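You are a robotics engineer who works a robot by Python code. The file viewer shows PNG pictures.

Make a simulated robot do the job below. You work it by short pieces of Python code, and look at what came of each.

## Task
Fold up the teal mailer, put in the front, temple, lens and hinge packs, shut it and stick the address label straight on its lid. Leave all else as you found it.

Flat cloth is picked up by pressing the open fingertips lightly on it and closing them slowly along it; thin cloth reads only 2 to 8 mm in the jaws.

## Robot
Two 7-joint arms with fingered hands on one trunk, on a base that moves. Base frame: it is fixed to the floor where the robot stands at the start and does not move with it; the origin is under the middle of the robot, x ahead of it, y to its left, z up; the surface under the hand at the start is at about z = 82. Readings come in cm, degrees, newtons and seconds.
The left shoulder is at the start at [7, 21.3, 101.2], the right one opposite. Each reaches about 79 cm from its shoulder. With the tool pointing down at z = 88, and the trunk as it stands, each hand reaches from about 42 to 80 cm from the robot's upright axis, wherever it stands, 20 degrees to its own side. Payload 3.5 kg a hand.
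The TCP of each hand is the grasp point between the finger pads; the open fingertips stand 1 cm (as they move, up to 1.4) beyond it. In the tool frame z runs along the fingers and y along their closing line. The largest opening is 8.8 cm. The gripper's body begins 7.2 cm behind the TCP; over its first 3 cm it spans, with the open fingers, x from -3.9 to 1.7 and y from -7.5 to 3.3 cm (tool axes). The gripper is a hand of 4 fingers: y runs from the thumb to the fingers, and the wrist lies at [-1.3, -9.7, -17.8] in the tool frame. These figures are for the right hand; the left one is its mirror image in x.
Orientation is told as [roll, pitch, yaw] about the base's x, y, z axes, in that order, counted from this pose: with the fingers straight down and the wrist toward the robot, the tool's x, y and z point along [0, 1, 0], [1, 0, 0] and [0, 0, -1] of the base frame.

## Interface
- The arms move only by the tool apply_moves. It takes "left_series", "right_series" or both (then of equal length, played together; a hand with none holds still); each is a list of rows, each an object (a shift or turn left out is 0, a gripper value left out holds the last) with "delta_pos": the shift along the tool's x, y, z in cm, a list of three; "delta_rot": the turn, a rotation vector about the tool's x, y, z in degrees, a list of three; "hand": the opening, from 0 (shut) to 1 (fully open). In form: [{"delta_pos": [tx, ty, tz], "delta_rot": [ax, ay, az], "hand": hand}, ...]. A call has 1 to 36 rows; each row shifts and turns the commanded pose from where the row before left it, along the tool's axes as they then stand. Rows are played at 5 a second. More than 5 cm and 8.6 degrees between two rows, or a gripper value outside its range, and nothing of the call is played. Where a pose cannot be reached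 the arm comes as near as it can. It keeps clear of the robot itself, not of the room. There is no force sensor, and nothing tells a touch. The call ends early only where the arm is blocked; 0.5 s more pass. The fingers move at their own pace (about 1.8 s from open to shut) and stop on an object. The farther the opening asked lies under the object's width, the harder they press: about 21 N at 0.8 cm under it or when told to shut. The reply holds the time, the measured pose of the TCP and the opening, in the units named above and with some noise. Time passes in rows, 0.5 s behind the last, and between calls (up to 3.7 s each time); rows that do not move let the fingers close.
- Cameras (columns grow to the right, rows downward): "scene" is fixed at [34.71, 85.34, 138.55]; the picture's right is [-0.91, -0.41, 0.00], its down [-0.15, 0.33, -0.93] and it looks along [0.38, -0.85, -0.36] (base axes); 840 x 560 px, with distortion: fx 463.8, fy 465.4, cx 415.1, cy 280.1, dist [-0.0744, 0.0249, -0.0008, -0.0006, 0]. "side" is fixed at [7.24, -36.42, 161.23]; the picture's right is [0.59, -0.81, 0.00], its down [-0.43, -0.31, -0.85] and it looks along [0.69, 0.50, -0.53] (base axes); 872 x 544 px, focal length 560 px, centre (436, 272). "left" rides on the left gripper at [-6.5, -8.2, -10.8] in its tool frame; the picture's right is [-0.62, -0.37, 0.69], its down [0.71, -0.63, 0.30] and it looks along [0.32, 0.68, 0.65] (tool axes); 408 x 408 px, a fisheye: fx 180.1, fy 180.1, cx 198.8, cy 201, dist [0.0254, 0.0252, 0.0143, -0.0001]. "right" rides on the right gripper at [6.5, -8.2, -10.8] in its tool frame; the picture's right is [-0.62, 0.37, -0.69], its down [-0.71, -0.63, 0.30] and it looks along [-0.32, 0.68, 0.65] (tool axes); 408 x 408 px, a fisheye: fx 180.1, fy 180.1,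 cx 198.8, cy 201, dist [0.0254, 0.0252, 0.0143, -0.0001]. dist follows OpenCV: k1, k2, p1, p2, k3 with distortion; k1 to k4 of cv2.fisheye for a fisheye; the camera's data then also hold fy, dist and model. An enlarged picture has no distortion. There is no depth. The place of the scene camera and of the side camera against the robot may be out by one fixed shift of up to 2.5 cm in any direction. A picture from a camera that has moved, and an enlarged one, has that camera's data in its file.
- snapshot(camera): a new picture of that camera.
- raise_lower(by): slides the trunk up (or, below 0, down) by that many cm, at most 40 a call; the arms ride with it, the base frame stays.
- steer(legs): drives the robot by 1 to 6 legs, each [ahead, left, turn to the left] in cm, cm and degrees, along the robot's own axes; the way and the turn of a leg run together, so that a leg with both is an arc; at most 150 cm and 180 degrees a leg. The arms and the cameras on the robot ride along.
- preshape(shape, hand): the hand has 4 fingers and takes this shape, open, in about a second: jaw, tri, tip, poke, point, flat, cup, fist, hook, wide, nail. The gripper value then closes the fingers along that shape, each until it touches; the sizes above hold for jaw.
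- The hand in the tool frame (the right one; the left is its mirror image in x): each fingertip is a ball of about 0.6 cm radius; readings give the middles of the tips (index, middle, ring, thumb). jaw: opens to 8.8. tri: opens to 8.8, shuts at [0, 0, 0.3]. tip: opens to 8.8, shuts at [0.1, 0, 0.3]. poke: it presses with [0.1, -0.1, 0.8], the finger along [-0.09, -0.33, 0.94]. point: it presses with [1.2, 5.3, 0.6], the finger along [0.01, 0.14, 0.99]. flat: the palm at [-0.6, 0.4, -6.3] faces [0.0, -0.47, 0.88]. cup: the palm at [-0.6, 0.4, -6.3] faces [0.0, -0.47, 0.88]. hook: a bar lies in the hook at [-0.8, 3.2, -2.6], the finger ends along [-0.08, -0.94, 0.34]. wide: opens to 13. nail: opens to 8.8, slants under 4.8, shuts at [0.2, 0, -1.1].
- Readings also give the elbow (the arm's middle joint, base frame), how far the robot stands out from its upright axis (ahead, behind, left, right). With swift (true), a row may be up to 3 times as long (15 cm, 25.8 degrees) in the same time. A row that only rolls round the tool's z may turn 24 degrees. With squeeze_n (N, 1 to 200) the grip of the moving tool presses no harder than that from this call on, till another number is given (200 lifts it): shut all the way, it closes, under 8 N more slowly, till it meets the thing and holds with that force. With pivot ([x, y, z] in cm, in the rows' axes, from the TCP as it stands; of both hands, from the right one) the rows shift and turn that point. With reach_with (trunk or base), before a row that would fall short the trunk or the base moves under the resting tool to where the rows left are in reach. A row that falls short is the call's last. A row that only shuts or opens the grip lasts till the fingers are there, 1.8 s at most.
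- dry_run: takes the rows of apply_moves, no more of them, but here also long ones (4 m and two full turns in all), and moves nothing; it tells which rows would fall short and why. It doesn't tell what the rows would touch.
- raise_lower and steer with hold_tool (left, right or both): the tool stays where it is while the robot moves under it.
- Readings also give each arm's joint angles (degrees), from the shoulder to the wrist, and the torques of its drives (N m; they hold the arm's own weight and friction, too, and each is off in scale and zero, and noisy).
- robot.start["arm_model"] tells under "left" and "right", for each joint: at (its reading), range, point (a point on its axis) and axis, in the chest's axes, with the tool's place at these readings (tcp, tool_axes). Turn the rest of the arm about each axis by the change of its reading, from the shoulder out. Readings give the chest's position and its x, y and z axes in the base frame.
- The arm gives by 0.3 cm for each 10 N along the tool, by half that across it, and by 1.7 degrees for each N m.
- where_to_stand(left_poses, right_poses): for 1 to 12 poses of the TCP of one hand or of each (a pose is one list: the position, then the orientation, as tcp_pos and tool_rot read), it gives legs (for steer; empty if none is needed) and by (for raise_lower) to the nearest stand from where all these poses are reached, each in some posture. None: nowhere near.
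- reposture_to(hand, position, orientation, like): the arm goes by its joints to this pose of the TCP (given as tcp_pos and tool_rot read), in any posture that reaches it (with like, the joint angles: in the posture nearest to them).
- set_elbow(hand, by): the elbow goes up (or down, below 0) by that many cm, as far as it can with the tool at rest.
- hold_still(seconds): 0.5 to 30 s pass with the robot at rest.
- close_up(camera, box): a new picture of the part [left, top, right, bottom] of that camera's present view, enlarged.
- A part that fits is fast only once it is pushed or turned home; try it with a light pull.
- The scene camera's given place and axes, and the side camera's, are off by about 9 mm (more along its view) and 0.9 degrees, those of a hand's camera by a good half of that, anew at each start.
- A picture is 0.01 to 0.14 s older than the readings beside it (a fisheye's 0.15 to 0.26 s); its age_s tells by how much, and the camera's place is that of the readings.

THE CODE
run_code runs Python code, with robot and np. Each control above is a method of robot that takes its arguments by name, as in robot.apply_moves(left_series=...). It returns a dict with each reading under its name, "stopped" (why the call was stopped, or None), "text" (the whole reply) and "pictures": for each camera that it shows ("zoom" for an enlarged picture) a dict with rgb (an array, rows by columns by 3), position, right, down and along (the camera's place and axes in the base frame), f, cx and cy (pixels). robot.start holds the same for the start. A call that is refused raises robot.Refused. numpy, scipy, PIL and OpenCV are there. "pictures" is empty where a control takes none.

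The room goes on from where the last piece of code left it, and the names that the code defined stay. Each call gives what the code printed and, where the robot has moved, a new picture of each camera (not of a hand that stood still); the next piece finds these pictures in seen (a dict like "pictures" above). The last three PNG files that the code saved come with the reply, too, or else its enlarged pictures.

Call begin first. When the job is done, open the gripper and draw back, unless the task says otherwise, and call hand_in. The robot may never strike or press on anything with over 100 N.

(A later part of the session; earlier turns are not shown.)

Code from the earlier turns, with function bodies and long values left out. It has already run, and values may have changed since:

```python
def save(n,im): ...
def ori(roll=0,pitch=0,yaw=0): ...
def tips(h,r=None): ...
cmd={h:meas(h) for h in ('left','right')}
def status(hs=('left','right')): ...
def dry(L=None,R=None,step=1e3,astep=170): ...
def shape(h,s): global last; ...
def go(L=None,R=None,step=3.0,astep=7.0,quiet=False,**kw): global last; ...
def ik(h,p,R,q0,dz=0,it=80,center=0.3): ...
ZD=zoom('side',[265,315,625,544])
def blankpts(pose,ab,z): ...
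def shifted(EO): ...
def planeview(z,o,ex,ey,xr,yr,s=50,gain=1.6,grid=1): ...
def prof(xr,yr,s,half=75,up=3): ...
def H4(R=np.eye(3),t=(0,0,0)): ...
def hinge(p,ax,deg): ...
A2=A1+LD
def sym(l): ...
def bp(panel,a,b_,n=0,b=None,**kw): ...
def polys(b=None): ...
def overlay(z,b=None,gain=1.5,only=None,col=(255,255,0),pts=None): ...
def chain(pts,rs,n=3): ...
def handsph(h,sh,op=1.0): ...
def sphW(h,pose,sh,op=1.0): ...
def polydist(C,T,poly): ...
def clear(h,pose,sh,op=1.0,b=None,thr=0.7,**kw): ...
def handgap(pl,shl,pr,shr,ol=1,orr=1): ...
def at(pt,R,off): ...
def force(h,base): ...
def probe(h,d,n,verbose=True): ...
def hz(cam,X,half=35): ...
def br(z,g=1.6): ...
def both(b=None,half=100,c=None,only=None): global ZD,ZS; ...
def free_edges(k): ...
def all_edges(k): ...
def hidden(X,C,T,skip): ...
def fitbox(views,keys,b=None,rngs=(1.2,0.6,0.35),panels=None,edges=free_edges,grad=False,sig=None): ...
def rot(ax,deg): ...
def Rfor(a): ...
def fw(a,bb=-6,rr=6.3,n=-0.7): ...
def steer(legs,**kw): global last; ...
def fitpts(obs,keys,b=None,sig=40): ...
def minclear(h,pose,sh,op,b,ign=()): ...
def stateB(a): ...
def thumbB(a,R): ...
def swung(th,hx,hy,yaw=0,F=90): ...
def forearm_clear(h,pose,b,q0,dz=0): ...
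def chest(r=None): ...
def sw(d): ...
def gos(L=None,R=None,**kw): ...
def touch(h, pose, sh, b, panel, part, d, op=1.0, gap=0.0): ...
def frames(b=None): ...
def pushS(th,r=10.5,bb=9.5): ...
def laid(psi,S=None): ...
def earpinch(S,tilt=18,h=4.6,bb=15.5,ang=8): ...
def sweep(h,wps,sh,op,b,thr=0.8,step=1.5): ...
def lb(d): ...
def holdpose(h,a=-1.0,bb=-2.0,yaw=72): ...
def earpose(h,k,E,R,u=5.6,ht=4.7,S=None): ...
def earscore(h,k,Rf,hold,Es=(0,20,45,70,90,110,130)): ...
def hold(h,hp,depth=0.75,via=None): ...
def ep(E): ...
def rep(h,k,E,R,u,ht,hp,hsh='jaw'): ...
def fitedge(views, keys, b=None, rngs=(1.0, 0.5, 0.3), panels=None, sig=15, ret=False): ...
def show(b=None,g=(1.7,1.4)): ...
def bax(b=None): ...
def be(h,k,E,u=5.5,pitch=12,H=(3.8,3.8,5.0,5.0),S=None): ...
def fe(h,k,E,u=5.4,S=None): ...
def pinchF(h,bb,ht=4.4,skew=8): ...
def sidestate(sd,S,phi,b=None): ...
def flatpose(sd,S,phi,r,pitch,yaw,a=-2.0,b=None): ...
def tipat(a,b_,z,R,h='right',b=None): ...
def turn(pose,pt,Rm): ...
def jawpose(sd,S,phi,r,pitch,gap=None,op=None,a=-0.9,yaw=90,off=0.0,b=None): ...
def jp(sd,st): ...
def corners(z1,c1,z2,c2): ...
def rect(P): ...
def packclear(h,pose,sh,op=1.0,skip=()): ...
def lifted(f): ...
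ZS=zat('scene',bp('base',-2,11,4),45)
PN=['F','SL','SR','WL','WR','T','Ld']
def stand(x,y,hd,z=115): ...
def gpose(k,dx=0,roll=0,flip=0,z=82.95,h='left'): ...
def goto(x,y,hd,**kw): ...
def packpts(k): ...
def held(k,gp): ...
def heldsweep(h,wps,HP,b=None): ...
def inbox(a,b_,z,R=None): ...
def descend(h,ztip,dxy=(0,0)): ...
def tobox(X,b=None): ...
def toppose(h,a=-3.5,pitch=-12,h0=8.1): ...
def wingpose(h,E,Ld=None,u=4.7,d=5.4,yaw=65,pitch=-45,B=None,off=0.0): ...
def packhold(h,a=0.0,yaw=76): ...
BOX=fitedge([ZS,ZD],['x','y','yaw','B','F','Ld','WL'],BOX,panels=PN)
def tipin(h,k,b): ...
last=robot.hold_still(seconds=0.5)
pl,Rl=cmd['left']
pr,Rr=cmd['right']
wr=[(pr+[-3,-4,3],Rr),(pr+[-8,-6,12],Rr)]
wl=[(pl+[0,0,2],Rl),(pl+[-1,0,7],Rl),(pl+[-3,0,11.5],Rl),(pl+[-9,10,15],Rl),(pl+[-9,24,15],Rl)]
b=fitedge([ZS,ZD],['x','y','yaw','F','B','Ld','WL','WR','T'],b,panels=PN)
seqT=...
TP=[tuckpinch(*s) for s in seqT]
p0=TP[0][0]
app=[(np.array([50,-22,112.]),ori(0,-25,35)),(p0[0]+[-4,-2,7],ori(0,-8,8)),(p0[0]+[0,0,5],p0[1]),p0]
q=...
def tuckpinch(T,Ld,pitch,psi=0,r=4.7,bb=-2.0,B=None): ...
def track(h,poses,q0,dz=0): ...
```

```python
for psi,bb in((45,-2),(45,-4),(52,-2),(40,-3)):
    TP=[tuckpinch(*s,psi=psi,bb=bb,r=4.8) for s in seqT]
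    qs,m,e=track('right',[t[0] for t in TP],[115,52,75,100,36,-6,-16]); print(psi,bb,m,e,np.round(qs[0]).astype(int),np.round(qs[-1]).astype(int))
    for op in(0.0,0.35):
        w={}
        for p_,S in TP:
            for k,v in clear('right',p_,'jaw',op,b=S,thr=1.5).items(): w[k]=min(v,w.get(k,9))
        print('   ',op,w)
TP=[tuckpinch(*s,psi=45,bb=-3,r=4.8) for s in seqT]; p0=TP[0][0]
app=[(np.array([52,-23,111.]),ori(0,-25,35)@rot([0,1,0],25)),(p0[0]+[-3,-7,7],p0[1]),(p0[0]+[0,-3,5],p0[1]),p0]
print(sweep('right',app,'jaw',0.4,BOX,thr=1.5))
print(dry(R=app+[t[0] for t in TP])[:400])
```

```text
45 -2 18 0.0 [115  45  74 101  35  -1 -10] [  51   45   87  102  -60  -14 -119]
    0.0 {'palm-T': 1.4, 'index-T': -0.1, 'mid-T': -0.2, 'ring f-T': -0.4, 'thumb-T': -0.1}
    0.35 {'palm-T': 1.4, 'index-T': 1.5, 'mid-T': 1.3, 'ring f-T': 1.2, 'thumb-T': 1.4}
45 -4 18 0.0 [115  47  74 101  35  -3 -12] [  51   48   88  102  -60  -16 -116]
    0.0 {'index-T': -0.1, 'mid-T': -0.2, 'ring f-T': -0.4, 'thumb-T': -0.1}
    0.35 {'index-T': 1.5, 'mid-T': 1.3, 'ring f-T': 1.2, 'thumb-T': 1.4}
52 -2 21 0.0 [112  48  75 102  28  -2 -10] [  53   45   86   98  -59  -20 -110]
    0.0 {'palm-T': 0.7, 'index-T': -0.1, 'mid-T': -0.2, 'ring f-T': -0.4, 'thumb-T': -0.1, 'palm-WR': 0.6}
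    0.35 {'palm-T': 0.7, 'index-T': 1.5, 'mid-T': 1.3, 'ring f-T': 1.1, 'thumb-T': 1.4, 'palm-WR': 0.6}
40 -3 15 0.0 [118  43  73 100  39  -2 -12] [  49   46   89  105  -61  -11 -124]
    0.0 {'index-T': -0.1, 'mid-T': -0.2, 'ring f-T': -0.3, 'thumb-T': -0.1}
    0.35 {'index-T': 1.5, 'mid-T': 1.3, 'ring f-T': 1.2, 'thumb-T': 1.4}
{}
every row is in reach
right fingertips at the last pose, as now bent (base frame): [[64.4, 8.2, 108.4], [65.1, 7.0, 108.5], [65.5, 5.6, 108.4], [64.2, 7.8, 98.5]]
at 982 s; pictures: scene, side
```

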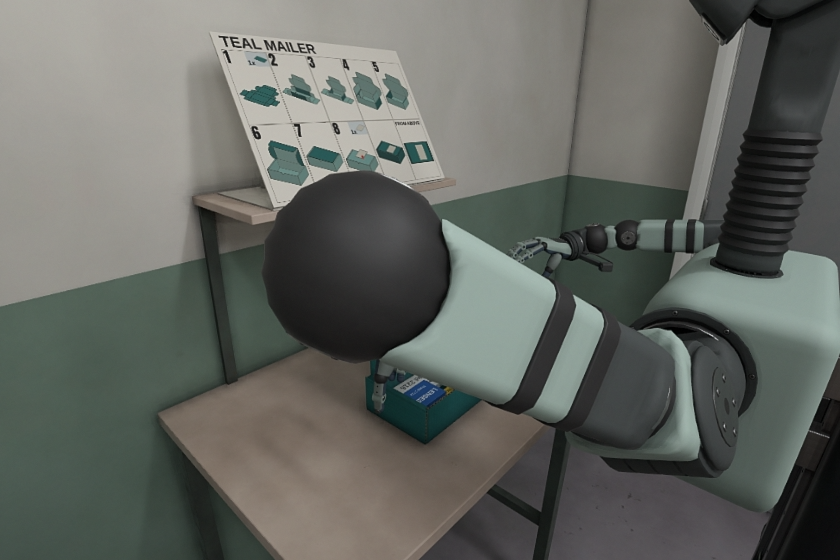

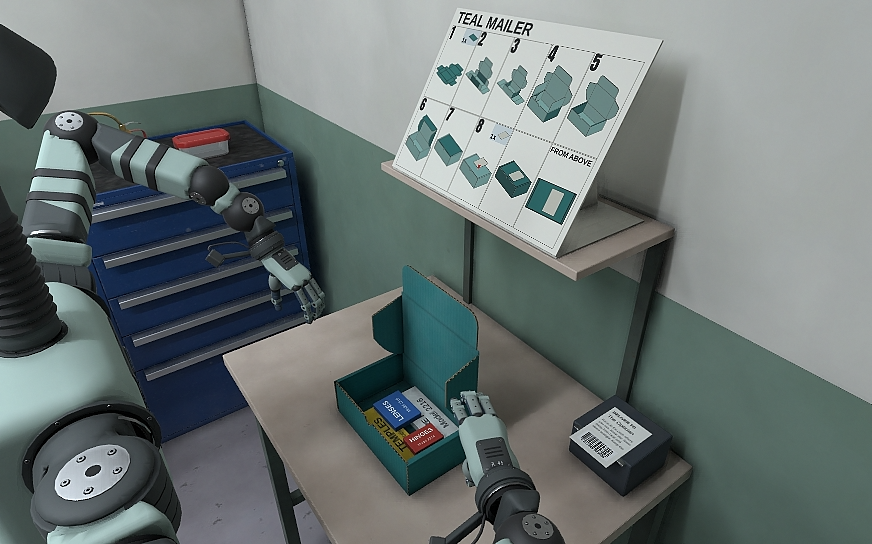

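```python
gos(L=[(np.array([52,24,99.]),ori(0,-45,-64))],step=3)
shape('right','tri')
app=[(np.array([52,-23,111.]),ori(0,-25,35)@rot([0,1,0],25),0.4),(p0[0]+[-3,-7,7],p0[1]),(p0[0]+[0,-3,5],p0[1])]
gos(R=app,step=3); print(last['right_fingertips'])
print([np.round((np.linalg.inv(frames()['T'])@np.r_[t,1])[:3]-[A2,0,0],2) for t in tips('right')])
b=dict(BOX); both(b,115,c=[60,-3.5,98]); b=fitedge([ZS,ZD],['x','y','yaw','F','B','Ld','WL','WR','T'],b,panels=PN); show(b)
```

```text
left pos [52.05 24.01 99.29] rpy [ -0.2 -45.  -63.9] err [0.05 0.01 0.29] [-0.06  0.13 -0.04] w 6.69 q [130  79  22 108 -18 -40 -99]
right tri [[0.67, 4.89, 0.15], [-0.67, 5.02, 0.3], [-2.13, -0.63, -4.4], [0.02, -5.02, 0.09]] None
right pos [ 63.44  -9.61 114.23] rpy [44.8 -0.2  0.7] err [-0.17  0.04  0.1 ] [-0.2  -0.2   0.15] w 3.58 q [107  49  98  96  54  -5 -19]
[[0.62, 2.3, 0.24], [-0.69, 2.41, 0.27], [-2.06, -0.58, -4.59], [-0.02, -2.42, 0.32]]
[array([10.35, -5.55, -2.17]), array([ 9.4 , -6.46, -2.26]), array([ 11.93, -10.87,   0.68]), array([ 9.91, -5.96,  2.56])]
{'x': 56.4, 'y': -3.4, 'yaw': 0.8, 'F': 90.8, 'B': 90.0, 'Ld': 0.3, 'WL': 85.7, 'WR': 90.5, 'T': 1.4} F:37/39 SL:23/23 SR:16/16 WL:34/34 WR:17/17 T:20/20
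at 992 s; pictures: scene, right, left, side, a.png, b.png
```

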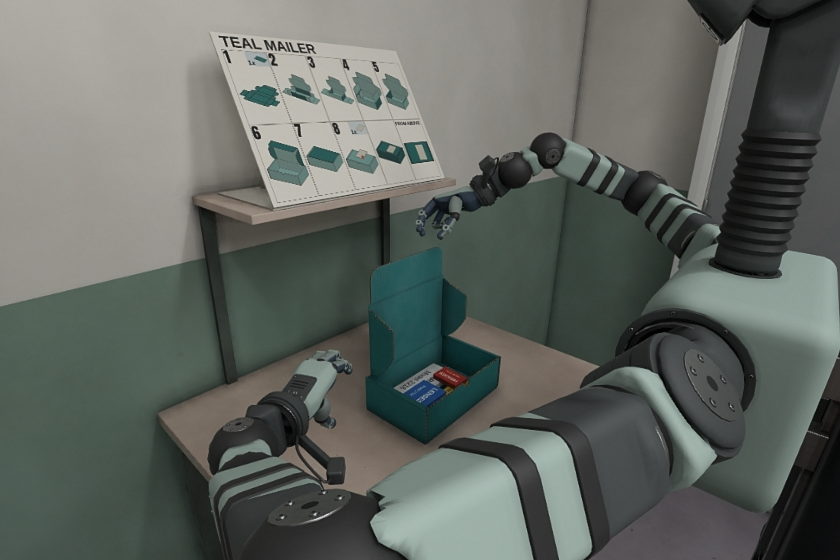

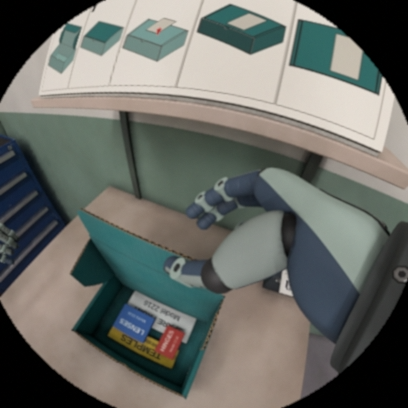

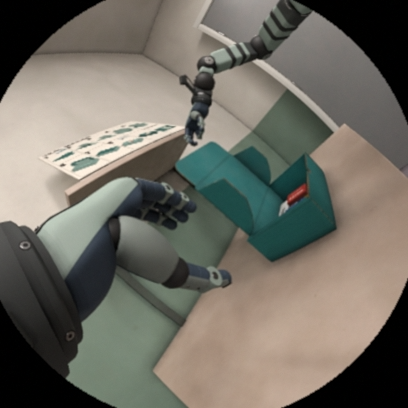

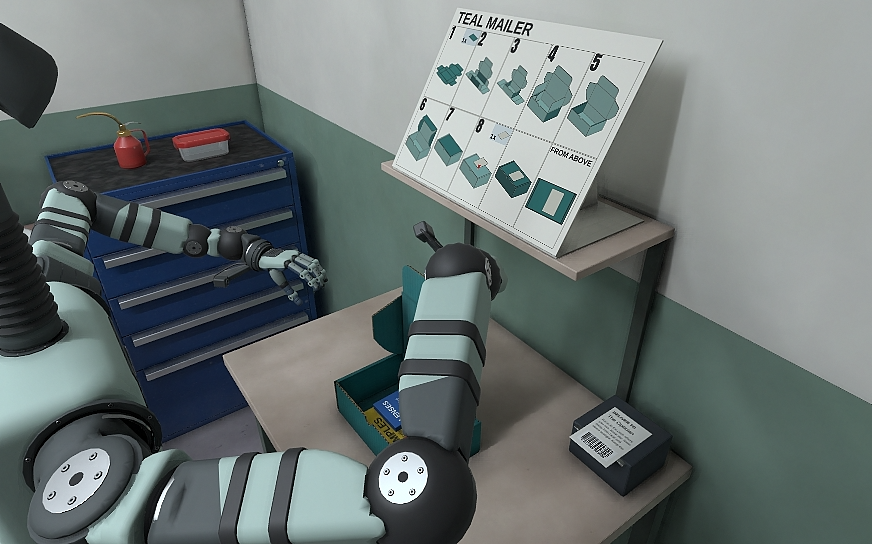

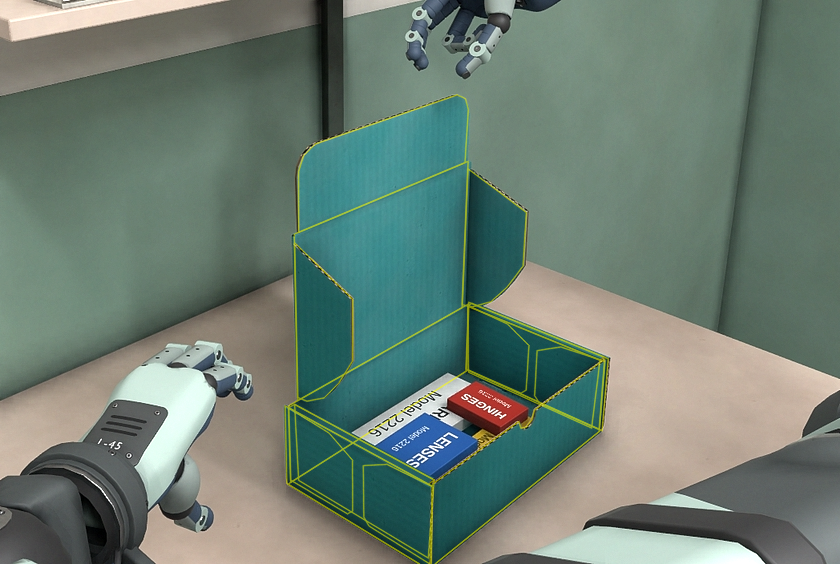

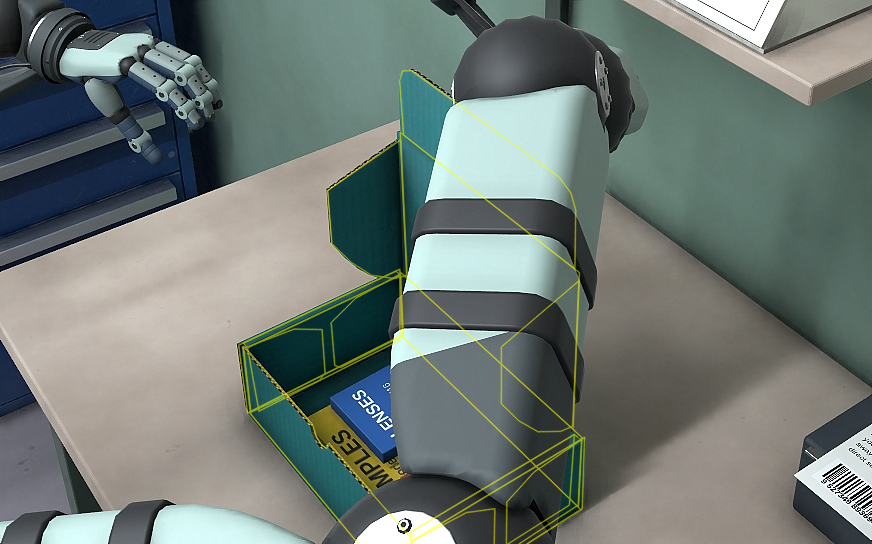

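```python
BOX.update(b)
gos(R=[(cmd['right'][0]+[-2,0,1.5],None)],quiet=True)
shape('right','jaw')
seqT[0]=(BOX['T'],BOX['Ld'],-1.5)
TP=[tuckpinch(*s,psi=45,bb=-3,r=4.9) for s in seqT]; p0=TP[0][0]
gos(R=[(None,None,0.35)],quiet=True)
gos(R=[(p0[0]+[0,-3,5],p0[1]),p0],step=1.5)
def inT(h,k='T',b=None): return [np.round((np.linalg.inv(frames(b)[k])@np.r_[t,1])[:3]-[A2,0,0],2).tolist() for t in tips(h)]
print(inT('right'))
b=dict(BOX); both(b,115,c=[60,-3.5,98]); zl=hz('left',bp('T',A2+3,0),30); save('c.png',overlay(zl,b,1.6))
```

```text
right jaw [[0.48, 4.97, 0.17], [-0.95, 4.87, 0.39], [-2.26, 4.22, 0.25], [0.05, -4.94, 0.17]] None
right pos [ 63.56  -6.66 109.3 ] rpy [45.  -1.6  0.6] err [-0.12 -0.12  0.07] [ 0.   -0.1  -0.25] w 3.05 q [101  48  96 101  47   3 -18]
[[5.34, -2.78, -2.09], [4.33, -3.83, -2.06], [3.47, -4.89, -2.06], [4.99, -3.03, 2.23]]
at 998 s; pictures: scene, right, side, a.png, b.png, c.png
```

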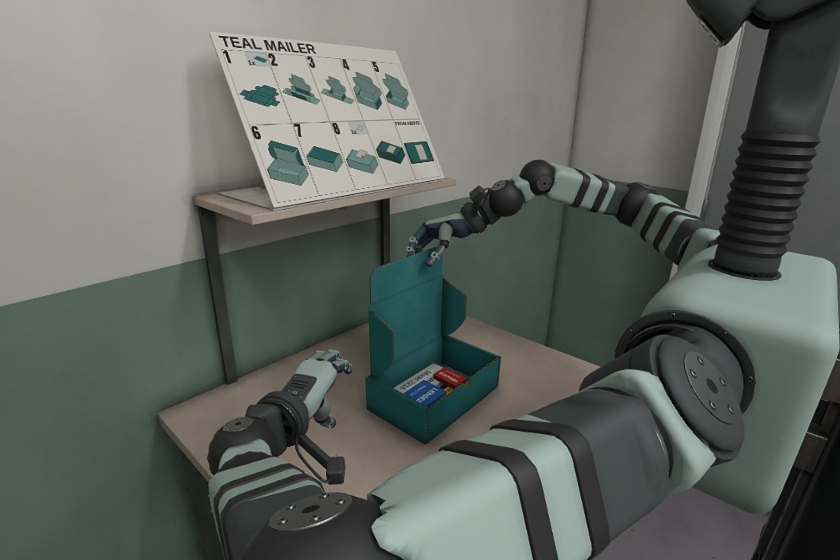

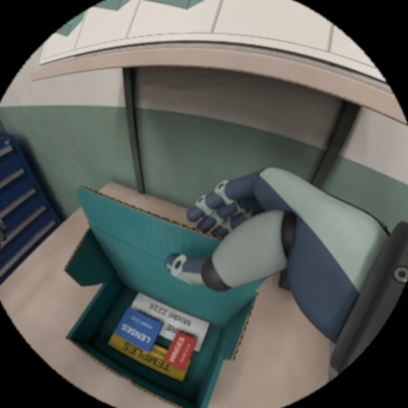

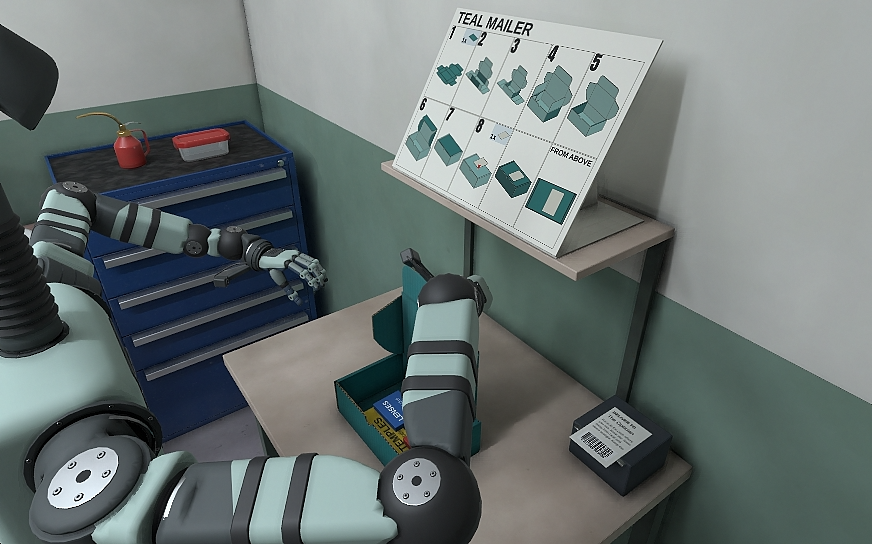

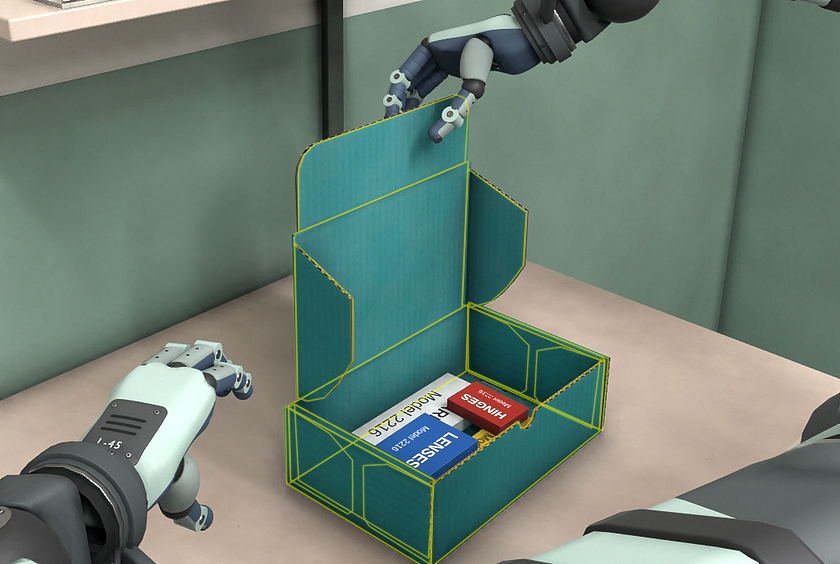

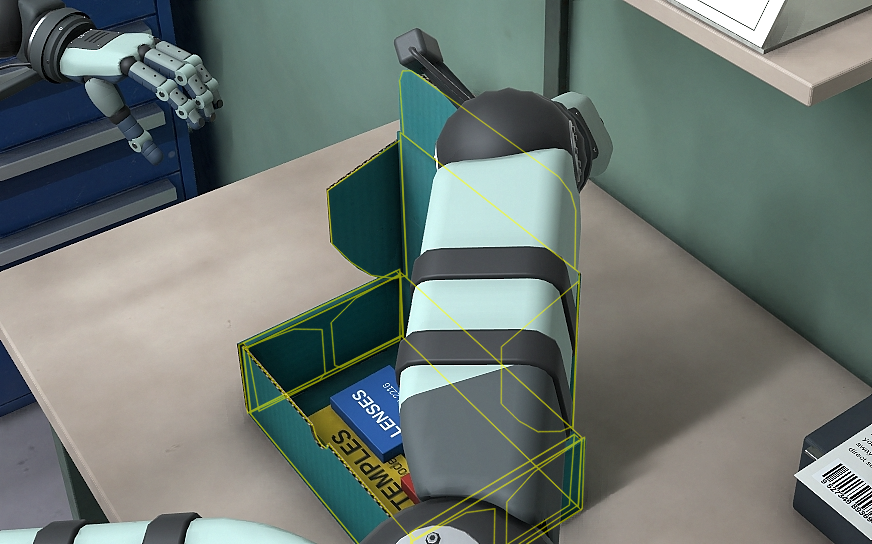

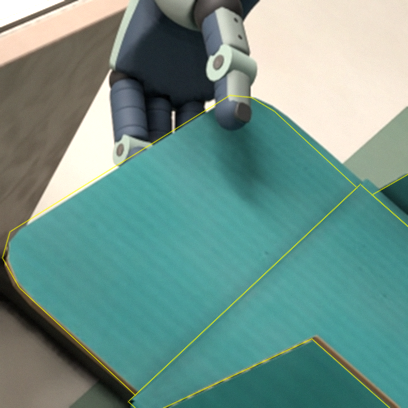

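```python
go(R=[(None,None,0.0)]); print(last['right_fingertips'])
KEYS=['x','y','yaw','B','Ld','WL','WR','T']
b=dict(BOX); both(b,115,c=[60,-3.5,98]); b=fitedge([ZS,ZD],KEYS,b,panels=PN); print(inT('right',b=b))
gos(R=[TP[1][0],TP[2][0]],step=0.5,astep=3); print(last['right_fingertips'])
b=dict(b,T=18,Ld=3); both(b,115,c=[60,-3.5,98]); b=fitedge([ZS,ZD],KEYS,b,panels=PN); show(b); print(inT('right',b=b))
```

```text
right pos [ 63.61  -6.73 109.23] rpy [45.  -1.6  0.6] err [-0.07 -0.19 -0.  ] [ 0.   -0.1  -0.25] w 0.0 q [101  48  96 101  47   3 -19]
[[0.58, 0.48, 0.36], [-0.88, 0.38, 0.33], [-2.21, 0.38, -0.02], [-0.01, -0.61, 0.26]]
{'x': 56.3, 'y': -3.4, 'yaw': 0.3, 'B': 90.3, 'Ld': 0.1, 'WL': 85.6, 'WR': 90.8, 'T': 1.1} F:42/42 SL:23/23 SR:16/16 WL:34/34 WR:17/17 T:15/15
[[5.27, -2.67, -0.57], [4.25, -3.72, -0.48], [3.56, -4.91, -0.49], [4.92, -3.16, 0.51]]
right pos [ 61.06  -6.56 109.07] rpy [ 45.3 -20.    0.5] err [-0.09  0.01  0.24] [ 0.28  0.   -0.25] w 0.0 q [ 94  57  95 118  29  20 -31]
[[0.47, 0.56, 0.42], [-0.75, 0.41, 0.36], [-2.37, 0.12, 0.03], [0.12, -0.49, 0.23]]
{'x': 56.4, 'y': -3.3, 'yaw': 0.1, 'B': 89.5, 'Ld': 8.5, 'WL': 85.6, 'WR': 90.1, 'T': 1.3} F:37/37 SL:23/23 SR:16/16 WL:27/27 WR:20/20 T:41/41
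[[5.29, -2.6, -0.61], [4.45, -3.5, -0.62], [3.49, -4.87, -0.51], [4.98, -2.99, 0.4]]
at 1002 s; pictures: scene, right, side, a.png, b.png
```

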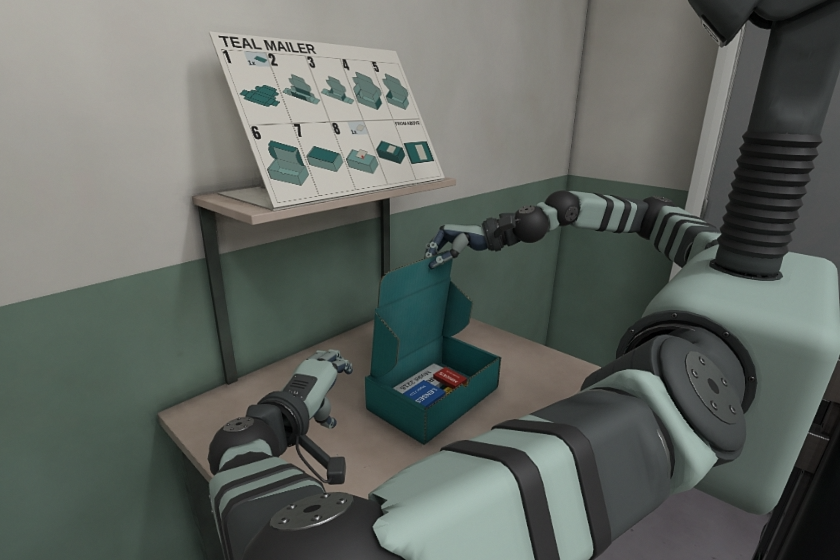

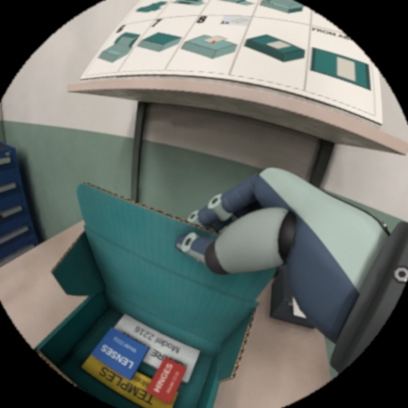

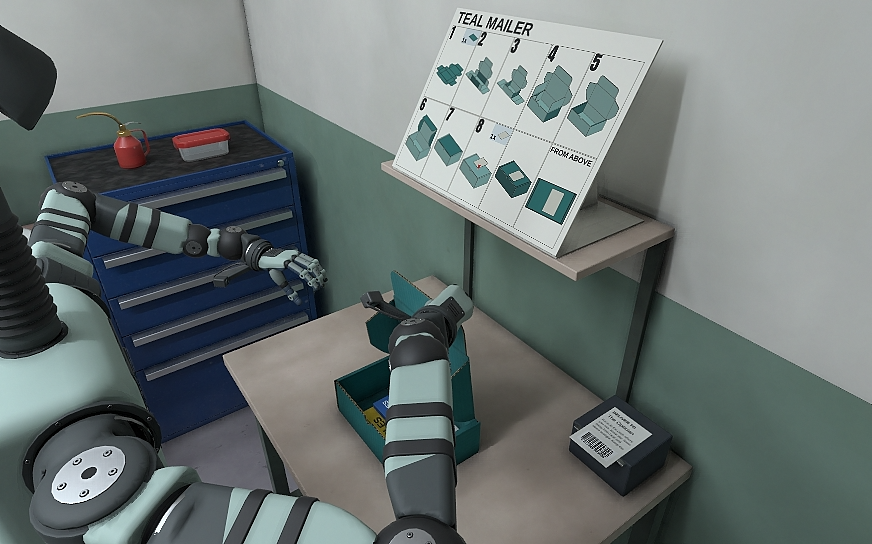

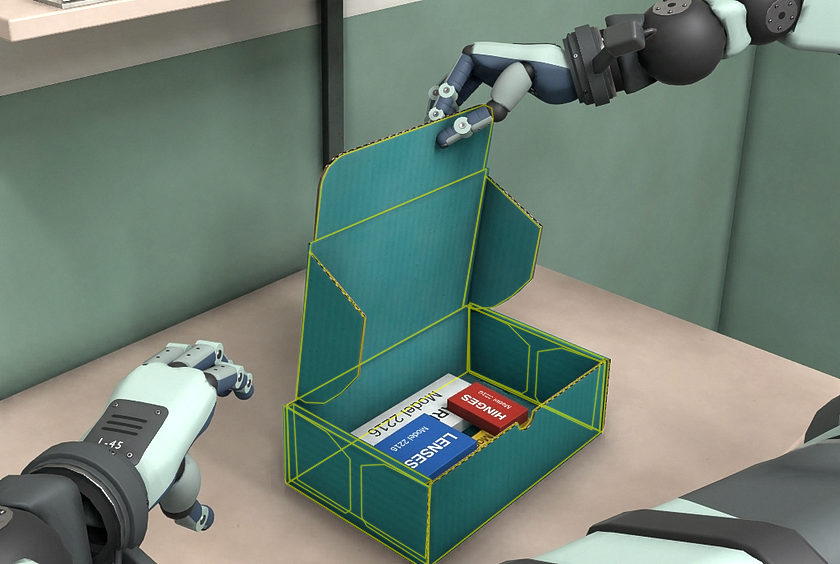

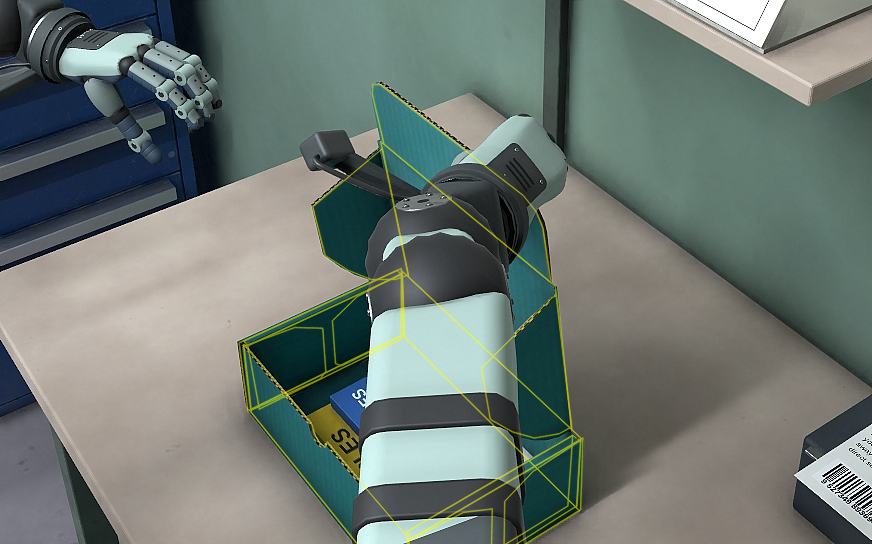

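```python
w=[tuckpinch(20,3,-32,psi=45,bb=-3,r=4.9)[0],tuckpinch(22,2,-44,psi=45,bb=-3,r=4.9)[0]]
gos(R=w,step=0.5,astep=3); print(last['right_fingertips'])
b=dict(b,T=12,Ld=5); both(b,115,c=[60,-3.5,98]); b=fitedge([ZS,ZD],KEYS,b,panels=PN); show(b); print(inT('right',b=b))
```

```text
right pos [ 61.16  -6.6  108.76] rpy [ 45.1 -43.7   0.9] err [-0.07 -0.03 -0.02] [0.07 0.3  0.12] w 0.0 q [ 77  60  93 123  -9  26 -70]
[[0.63, 0.55, 0.37], [-0.9, 0.27, 0.21], [-2.33, -0.02, -0.09], [0.26, -0.44, 0.17]]
{'x': 56.5, 'y': -3.3, 'yaw': 0.3, 'B': 89.6, 'Ld': 5.6, 'WL': 85.6, 'WR': 89.9, 'T': 13.0} F:33/38 SL:23/23 SR:16/16 WL:27/27 WR:27/27 T:42/42
[[5.34, -2.65, -0.44], [4.34, -3.84, -0.62], [3.49, -5.06, -0.71], [4.81, -3.06, 0.4]]
at 1004 s; pictures: scene, right, side, a.png, b.png
```

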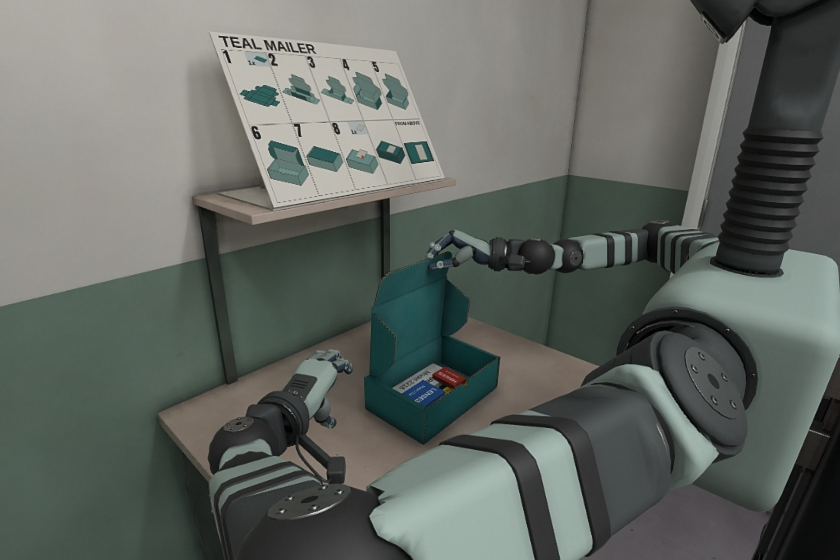

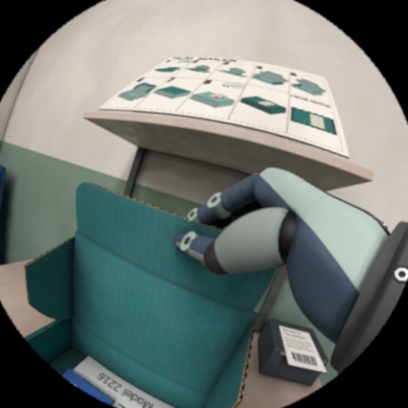

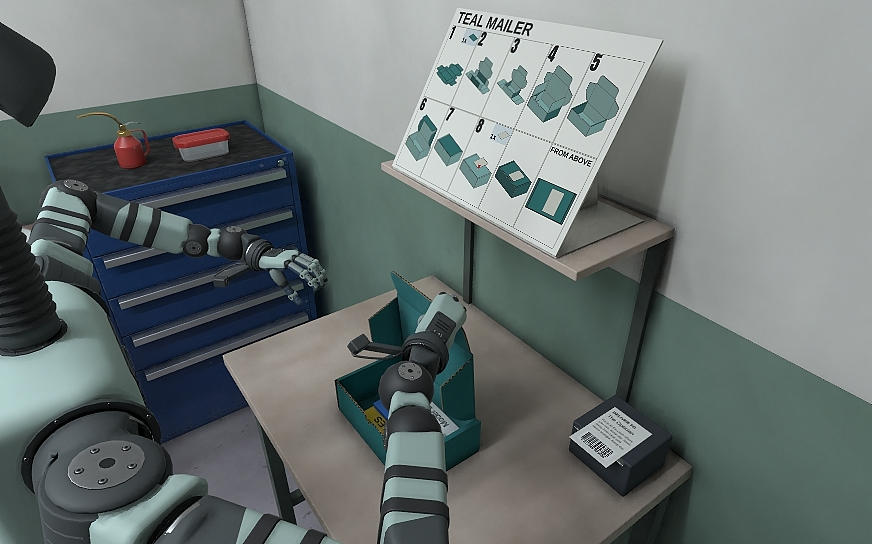

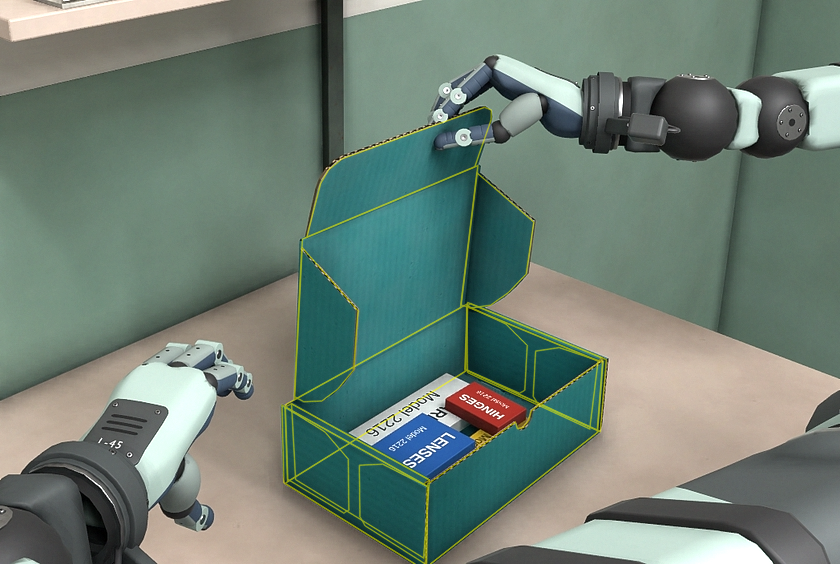

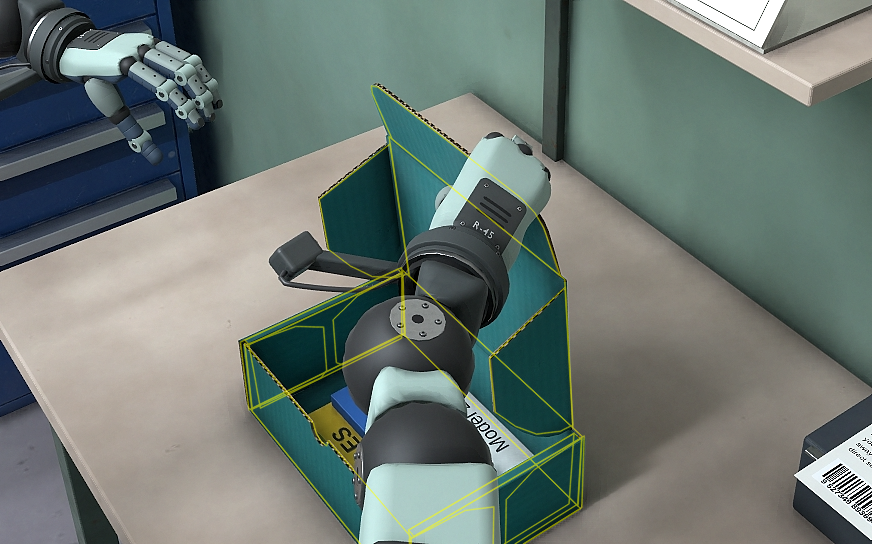

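```python
BOX.update({k:b[k] for k in('x','y')})
w=[tuckpinch(T,Ld,p,psi=45,bb=-3.1,r=4.9)[0] for T,Ld,p in((32,2,-50),(44,2,-57),(56,2,-65))]
gos(R=w,step=0.4,astep=3); print(last['right_fingertips'])
b=dict(b,T=54,Ld=3); both(b,115,c=[60,-3.5,98]); b=fitedge([ZS,ZD],KEYS,b,panels=PN); show(b); print(inT('right',b=b))
```

```text
right pos [ 58.91  -6.56 107.56] rpy [ 45.8 -65.3   0.2] err [-0.25 -0.01  0.71] [ 0.34 -0.3   0.08] w 0.0 q [  63   57   88  121  -42   12 -104]
[[0.47, 0.68, 0.41], [-0.98, 0.45, 0.34], [-2.21, 0.05, -0.04], [0.15, -0.29, 0.13]]
{'x': 56.6, 'y': -3.3, 'yaw': 0.4, 'B': 89.8, 'Ld': 6.0, 'WL': 85.3, 'WR': 90.2, 'T': 38.9} F:16/28 SL:21/22 SR:14/16 WL:31/31 WR:19/19 T:28/40
[[5.41, -2.66, -0.44], [4.4, -3.72, -0.57], [3.69, -4.85, -0.41], [5.04, -3.08, 0.46]]
at 1006 s; pictures: scene, right, side, a.png, b.png
```

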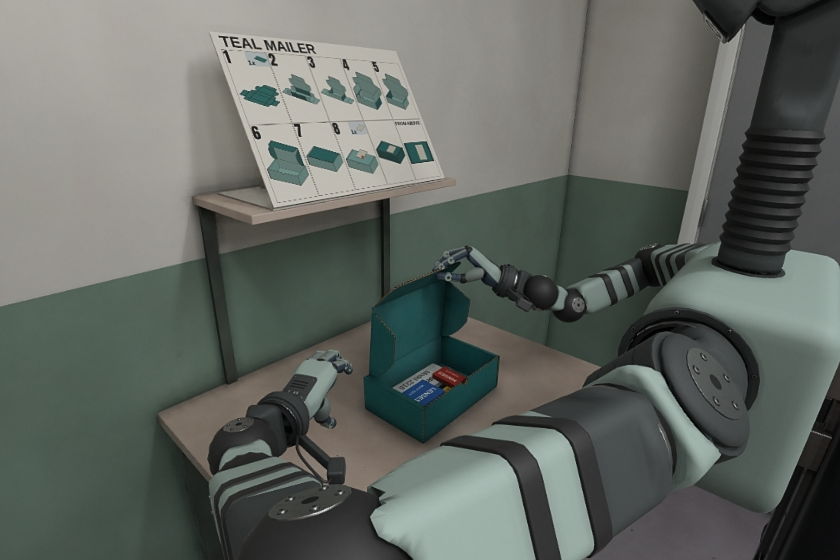

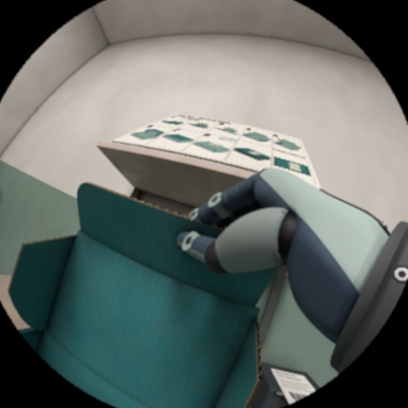

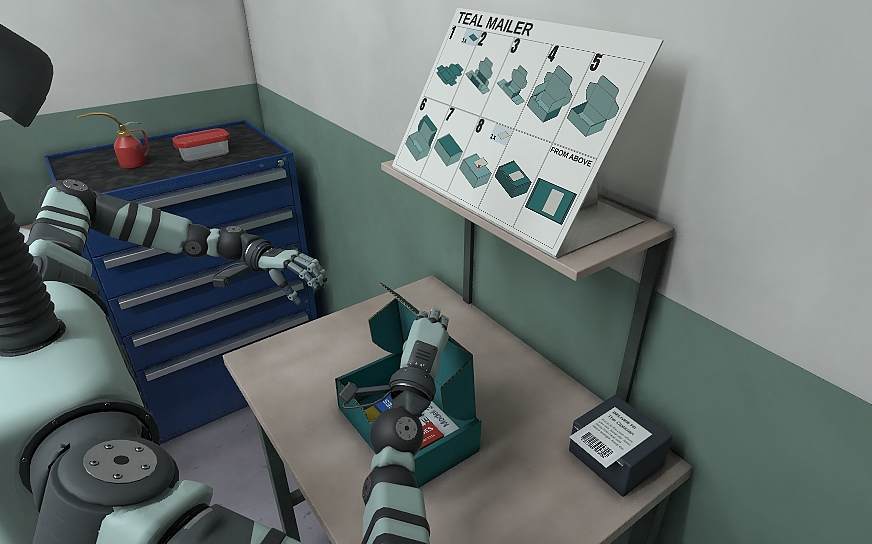

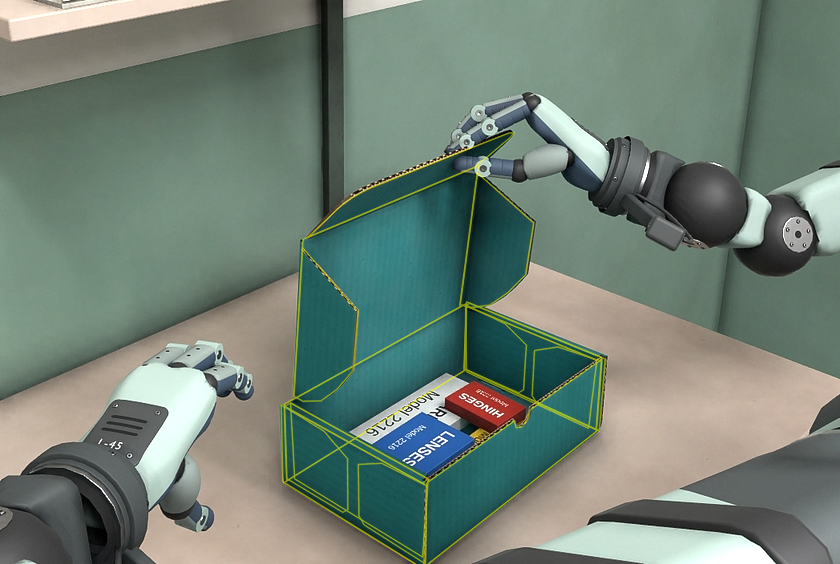

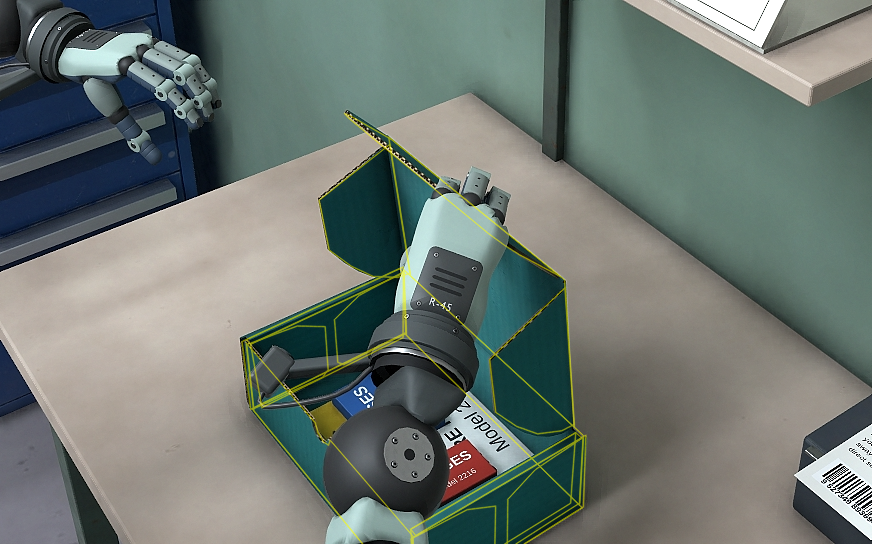

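```python
b2=fitedge([ZS,ZD],KEYS+['F','z','ty'],b,panels=PN); print(b2['ty'],b2['z']); show(b2)
print(last['right_joint torques'], chest()[0])
r_=robot.hold_still(seconds=1.0); last=r_; status(['right']); print(chest()[0])
```

```text
{'x': 56.5, 'y': -3.3, 'yaw': 0.3, 'B': 90.1, 'Ld': 6.3, 'WL': 85.6, 'WR': 90.2, 'T': 39.2, 'F': 90.7, 'z': 82.4, 'ty': 1.0} F:28/29 SL:22/22 SR:16/16 WL:30/31 WR:19/19 T:27/40
1.048071084977874 82.38225590506046
[4.87, 2.87, 1.94, -0.72, 0.73, 0.87, -0.32] [  5.83   0.28 115.36]
right pos [ 58.91  -6.61 107.47] rpy [ 46.  -65.1   0.1] err [-0.26 -0.07  0.62] [ 0.42 -0.1   0.16] w 0.0 q [  63   57   88  121  -42   12 -104]
[  5.84   0.28 115.36]
at 1007 s; pictures: scene, side, a.png, b.png
```

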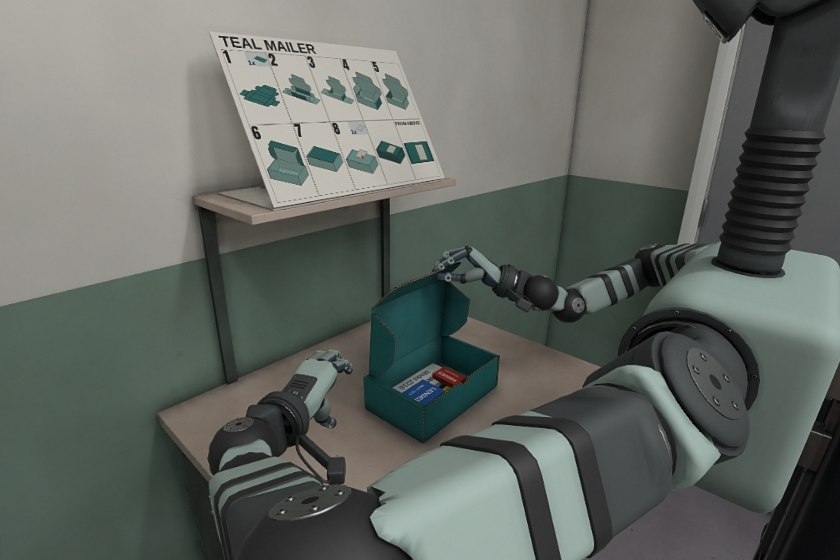

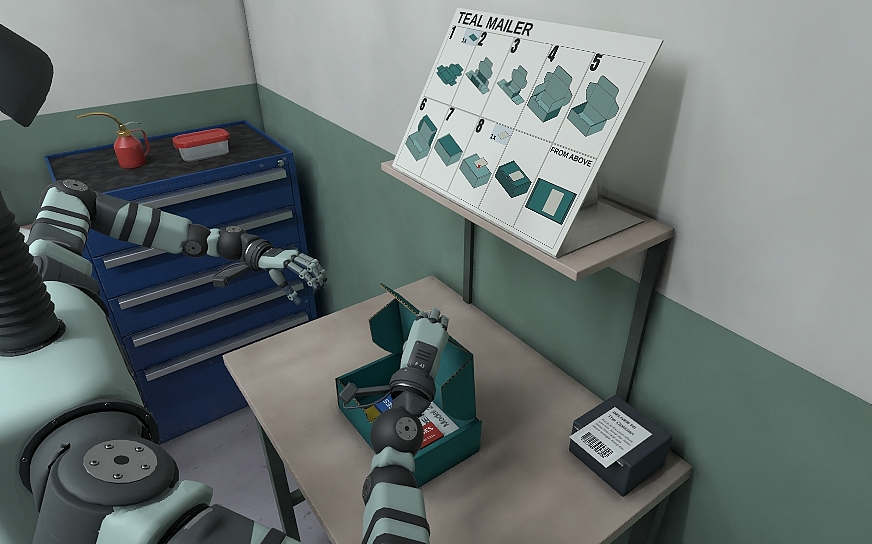

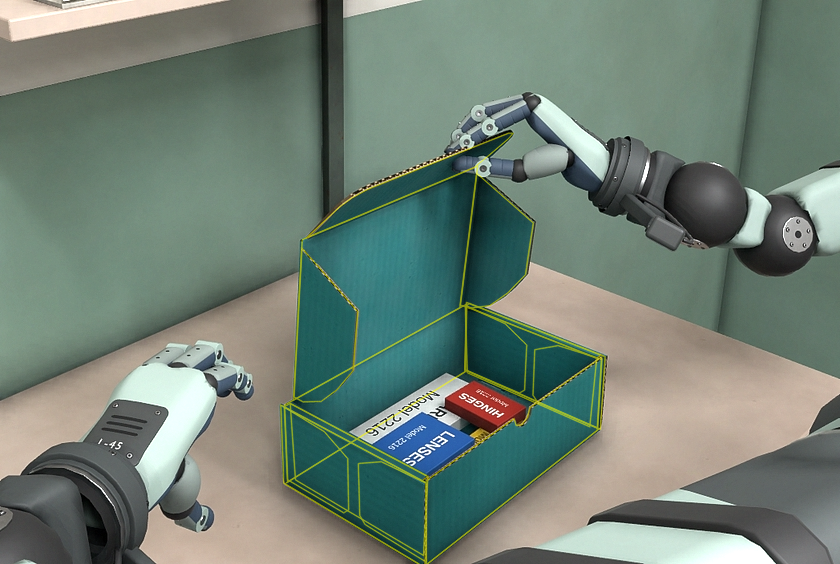

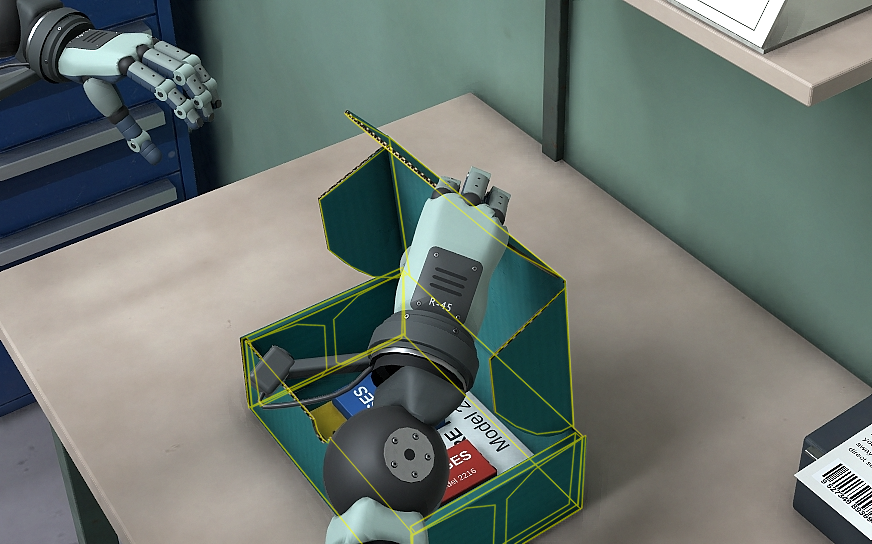

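```python
go(R=[(None,None,0.0),(None,None,0.0)],squeeze_n=7); last=robot.hold_still(seconds=1.0); status(['right']); print(last['right_fingertips'],last['right_joint torques'])
both(b2,115,c=[60,-3.5,98]); b=fitedge([ZS,ZD],KEYS+['z','ty'],dict(b2,T=46),panels=PN); show(b); print(inT('right',b=b))
```

```text
right pos [ 58.9   -6.5  107.42] rpy [ 46.  -65.1   0.1] err [-0.26  0.05  0.57] [ 0.42 -0.1   0.16] w 0.0 q [  63   57   88  121  -42   12 -104]
right pos [ 58.98  -6.66 107.35] rpy [ 45.9 -65.1   0.2] err [-0.19 -0.12  0.5 ] [ 0.38 -0.1   0.17] w 0.0 q [  63   57   88  121  -42   12 -104]
[[0.77, 0.78, 0.46], [-0.94, 0.5, 0.36], [-2.26, 0.24, -0.02], [0.23, -0.46, 0.15]] [6.52, 2.69, 3.27, 0.35, 0.27, 0.48, -0.22]
{'x': 56.5, 'y': -3.3, 'yaw': 0.3, 'B': 90.4, 'Ld': 4.9, 'WL': 85.7, 'WR': 90.1, 'T': 45.2, 'z': 82.4, 'ty': 1.2} F:27/30 SL:23/23 SR:16/16 WL:31/31 WR:20/20 T:31/43
[[5.65, -2.54, -0.59], [4.46, -3.8, -0.63], [3.74, -4.99, -0.56], [5.15, -3.14, 0.56]]
at 1009 s; pictures: scene, side, a.png, b.png
```

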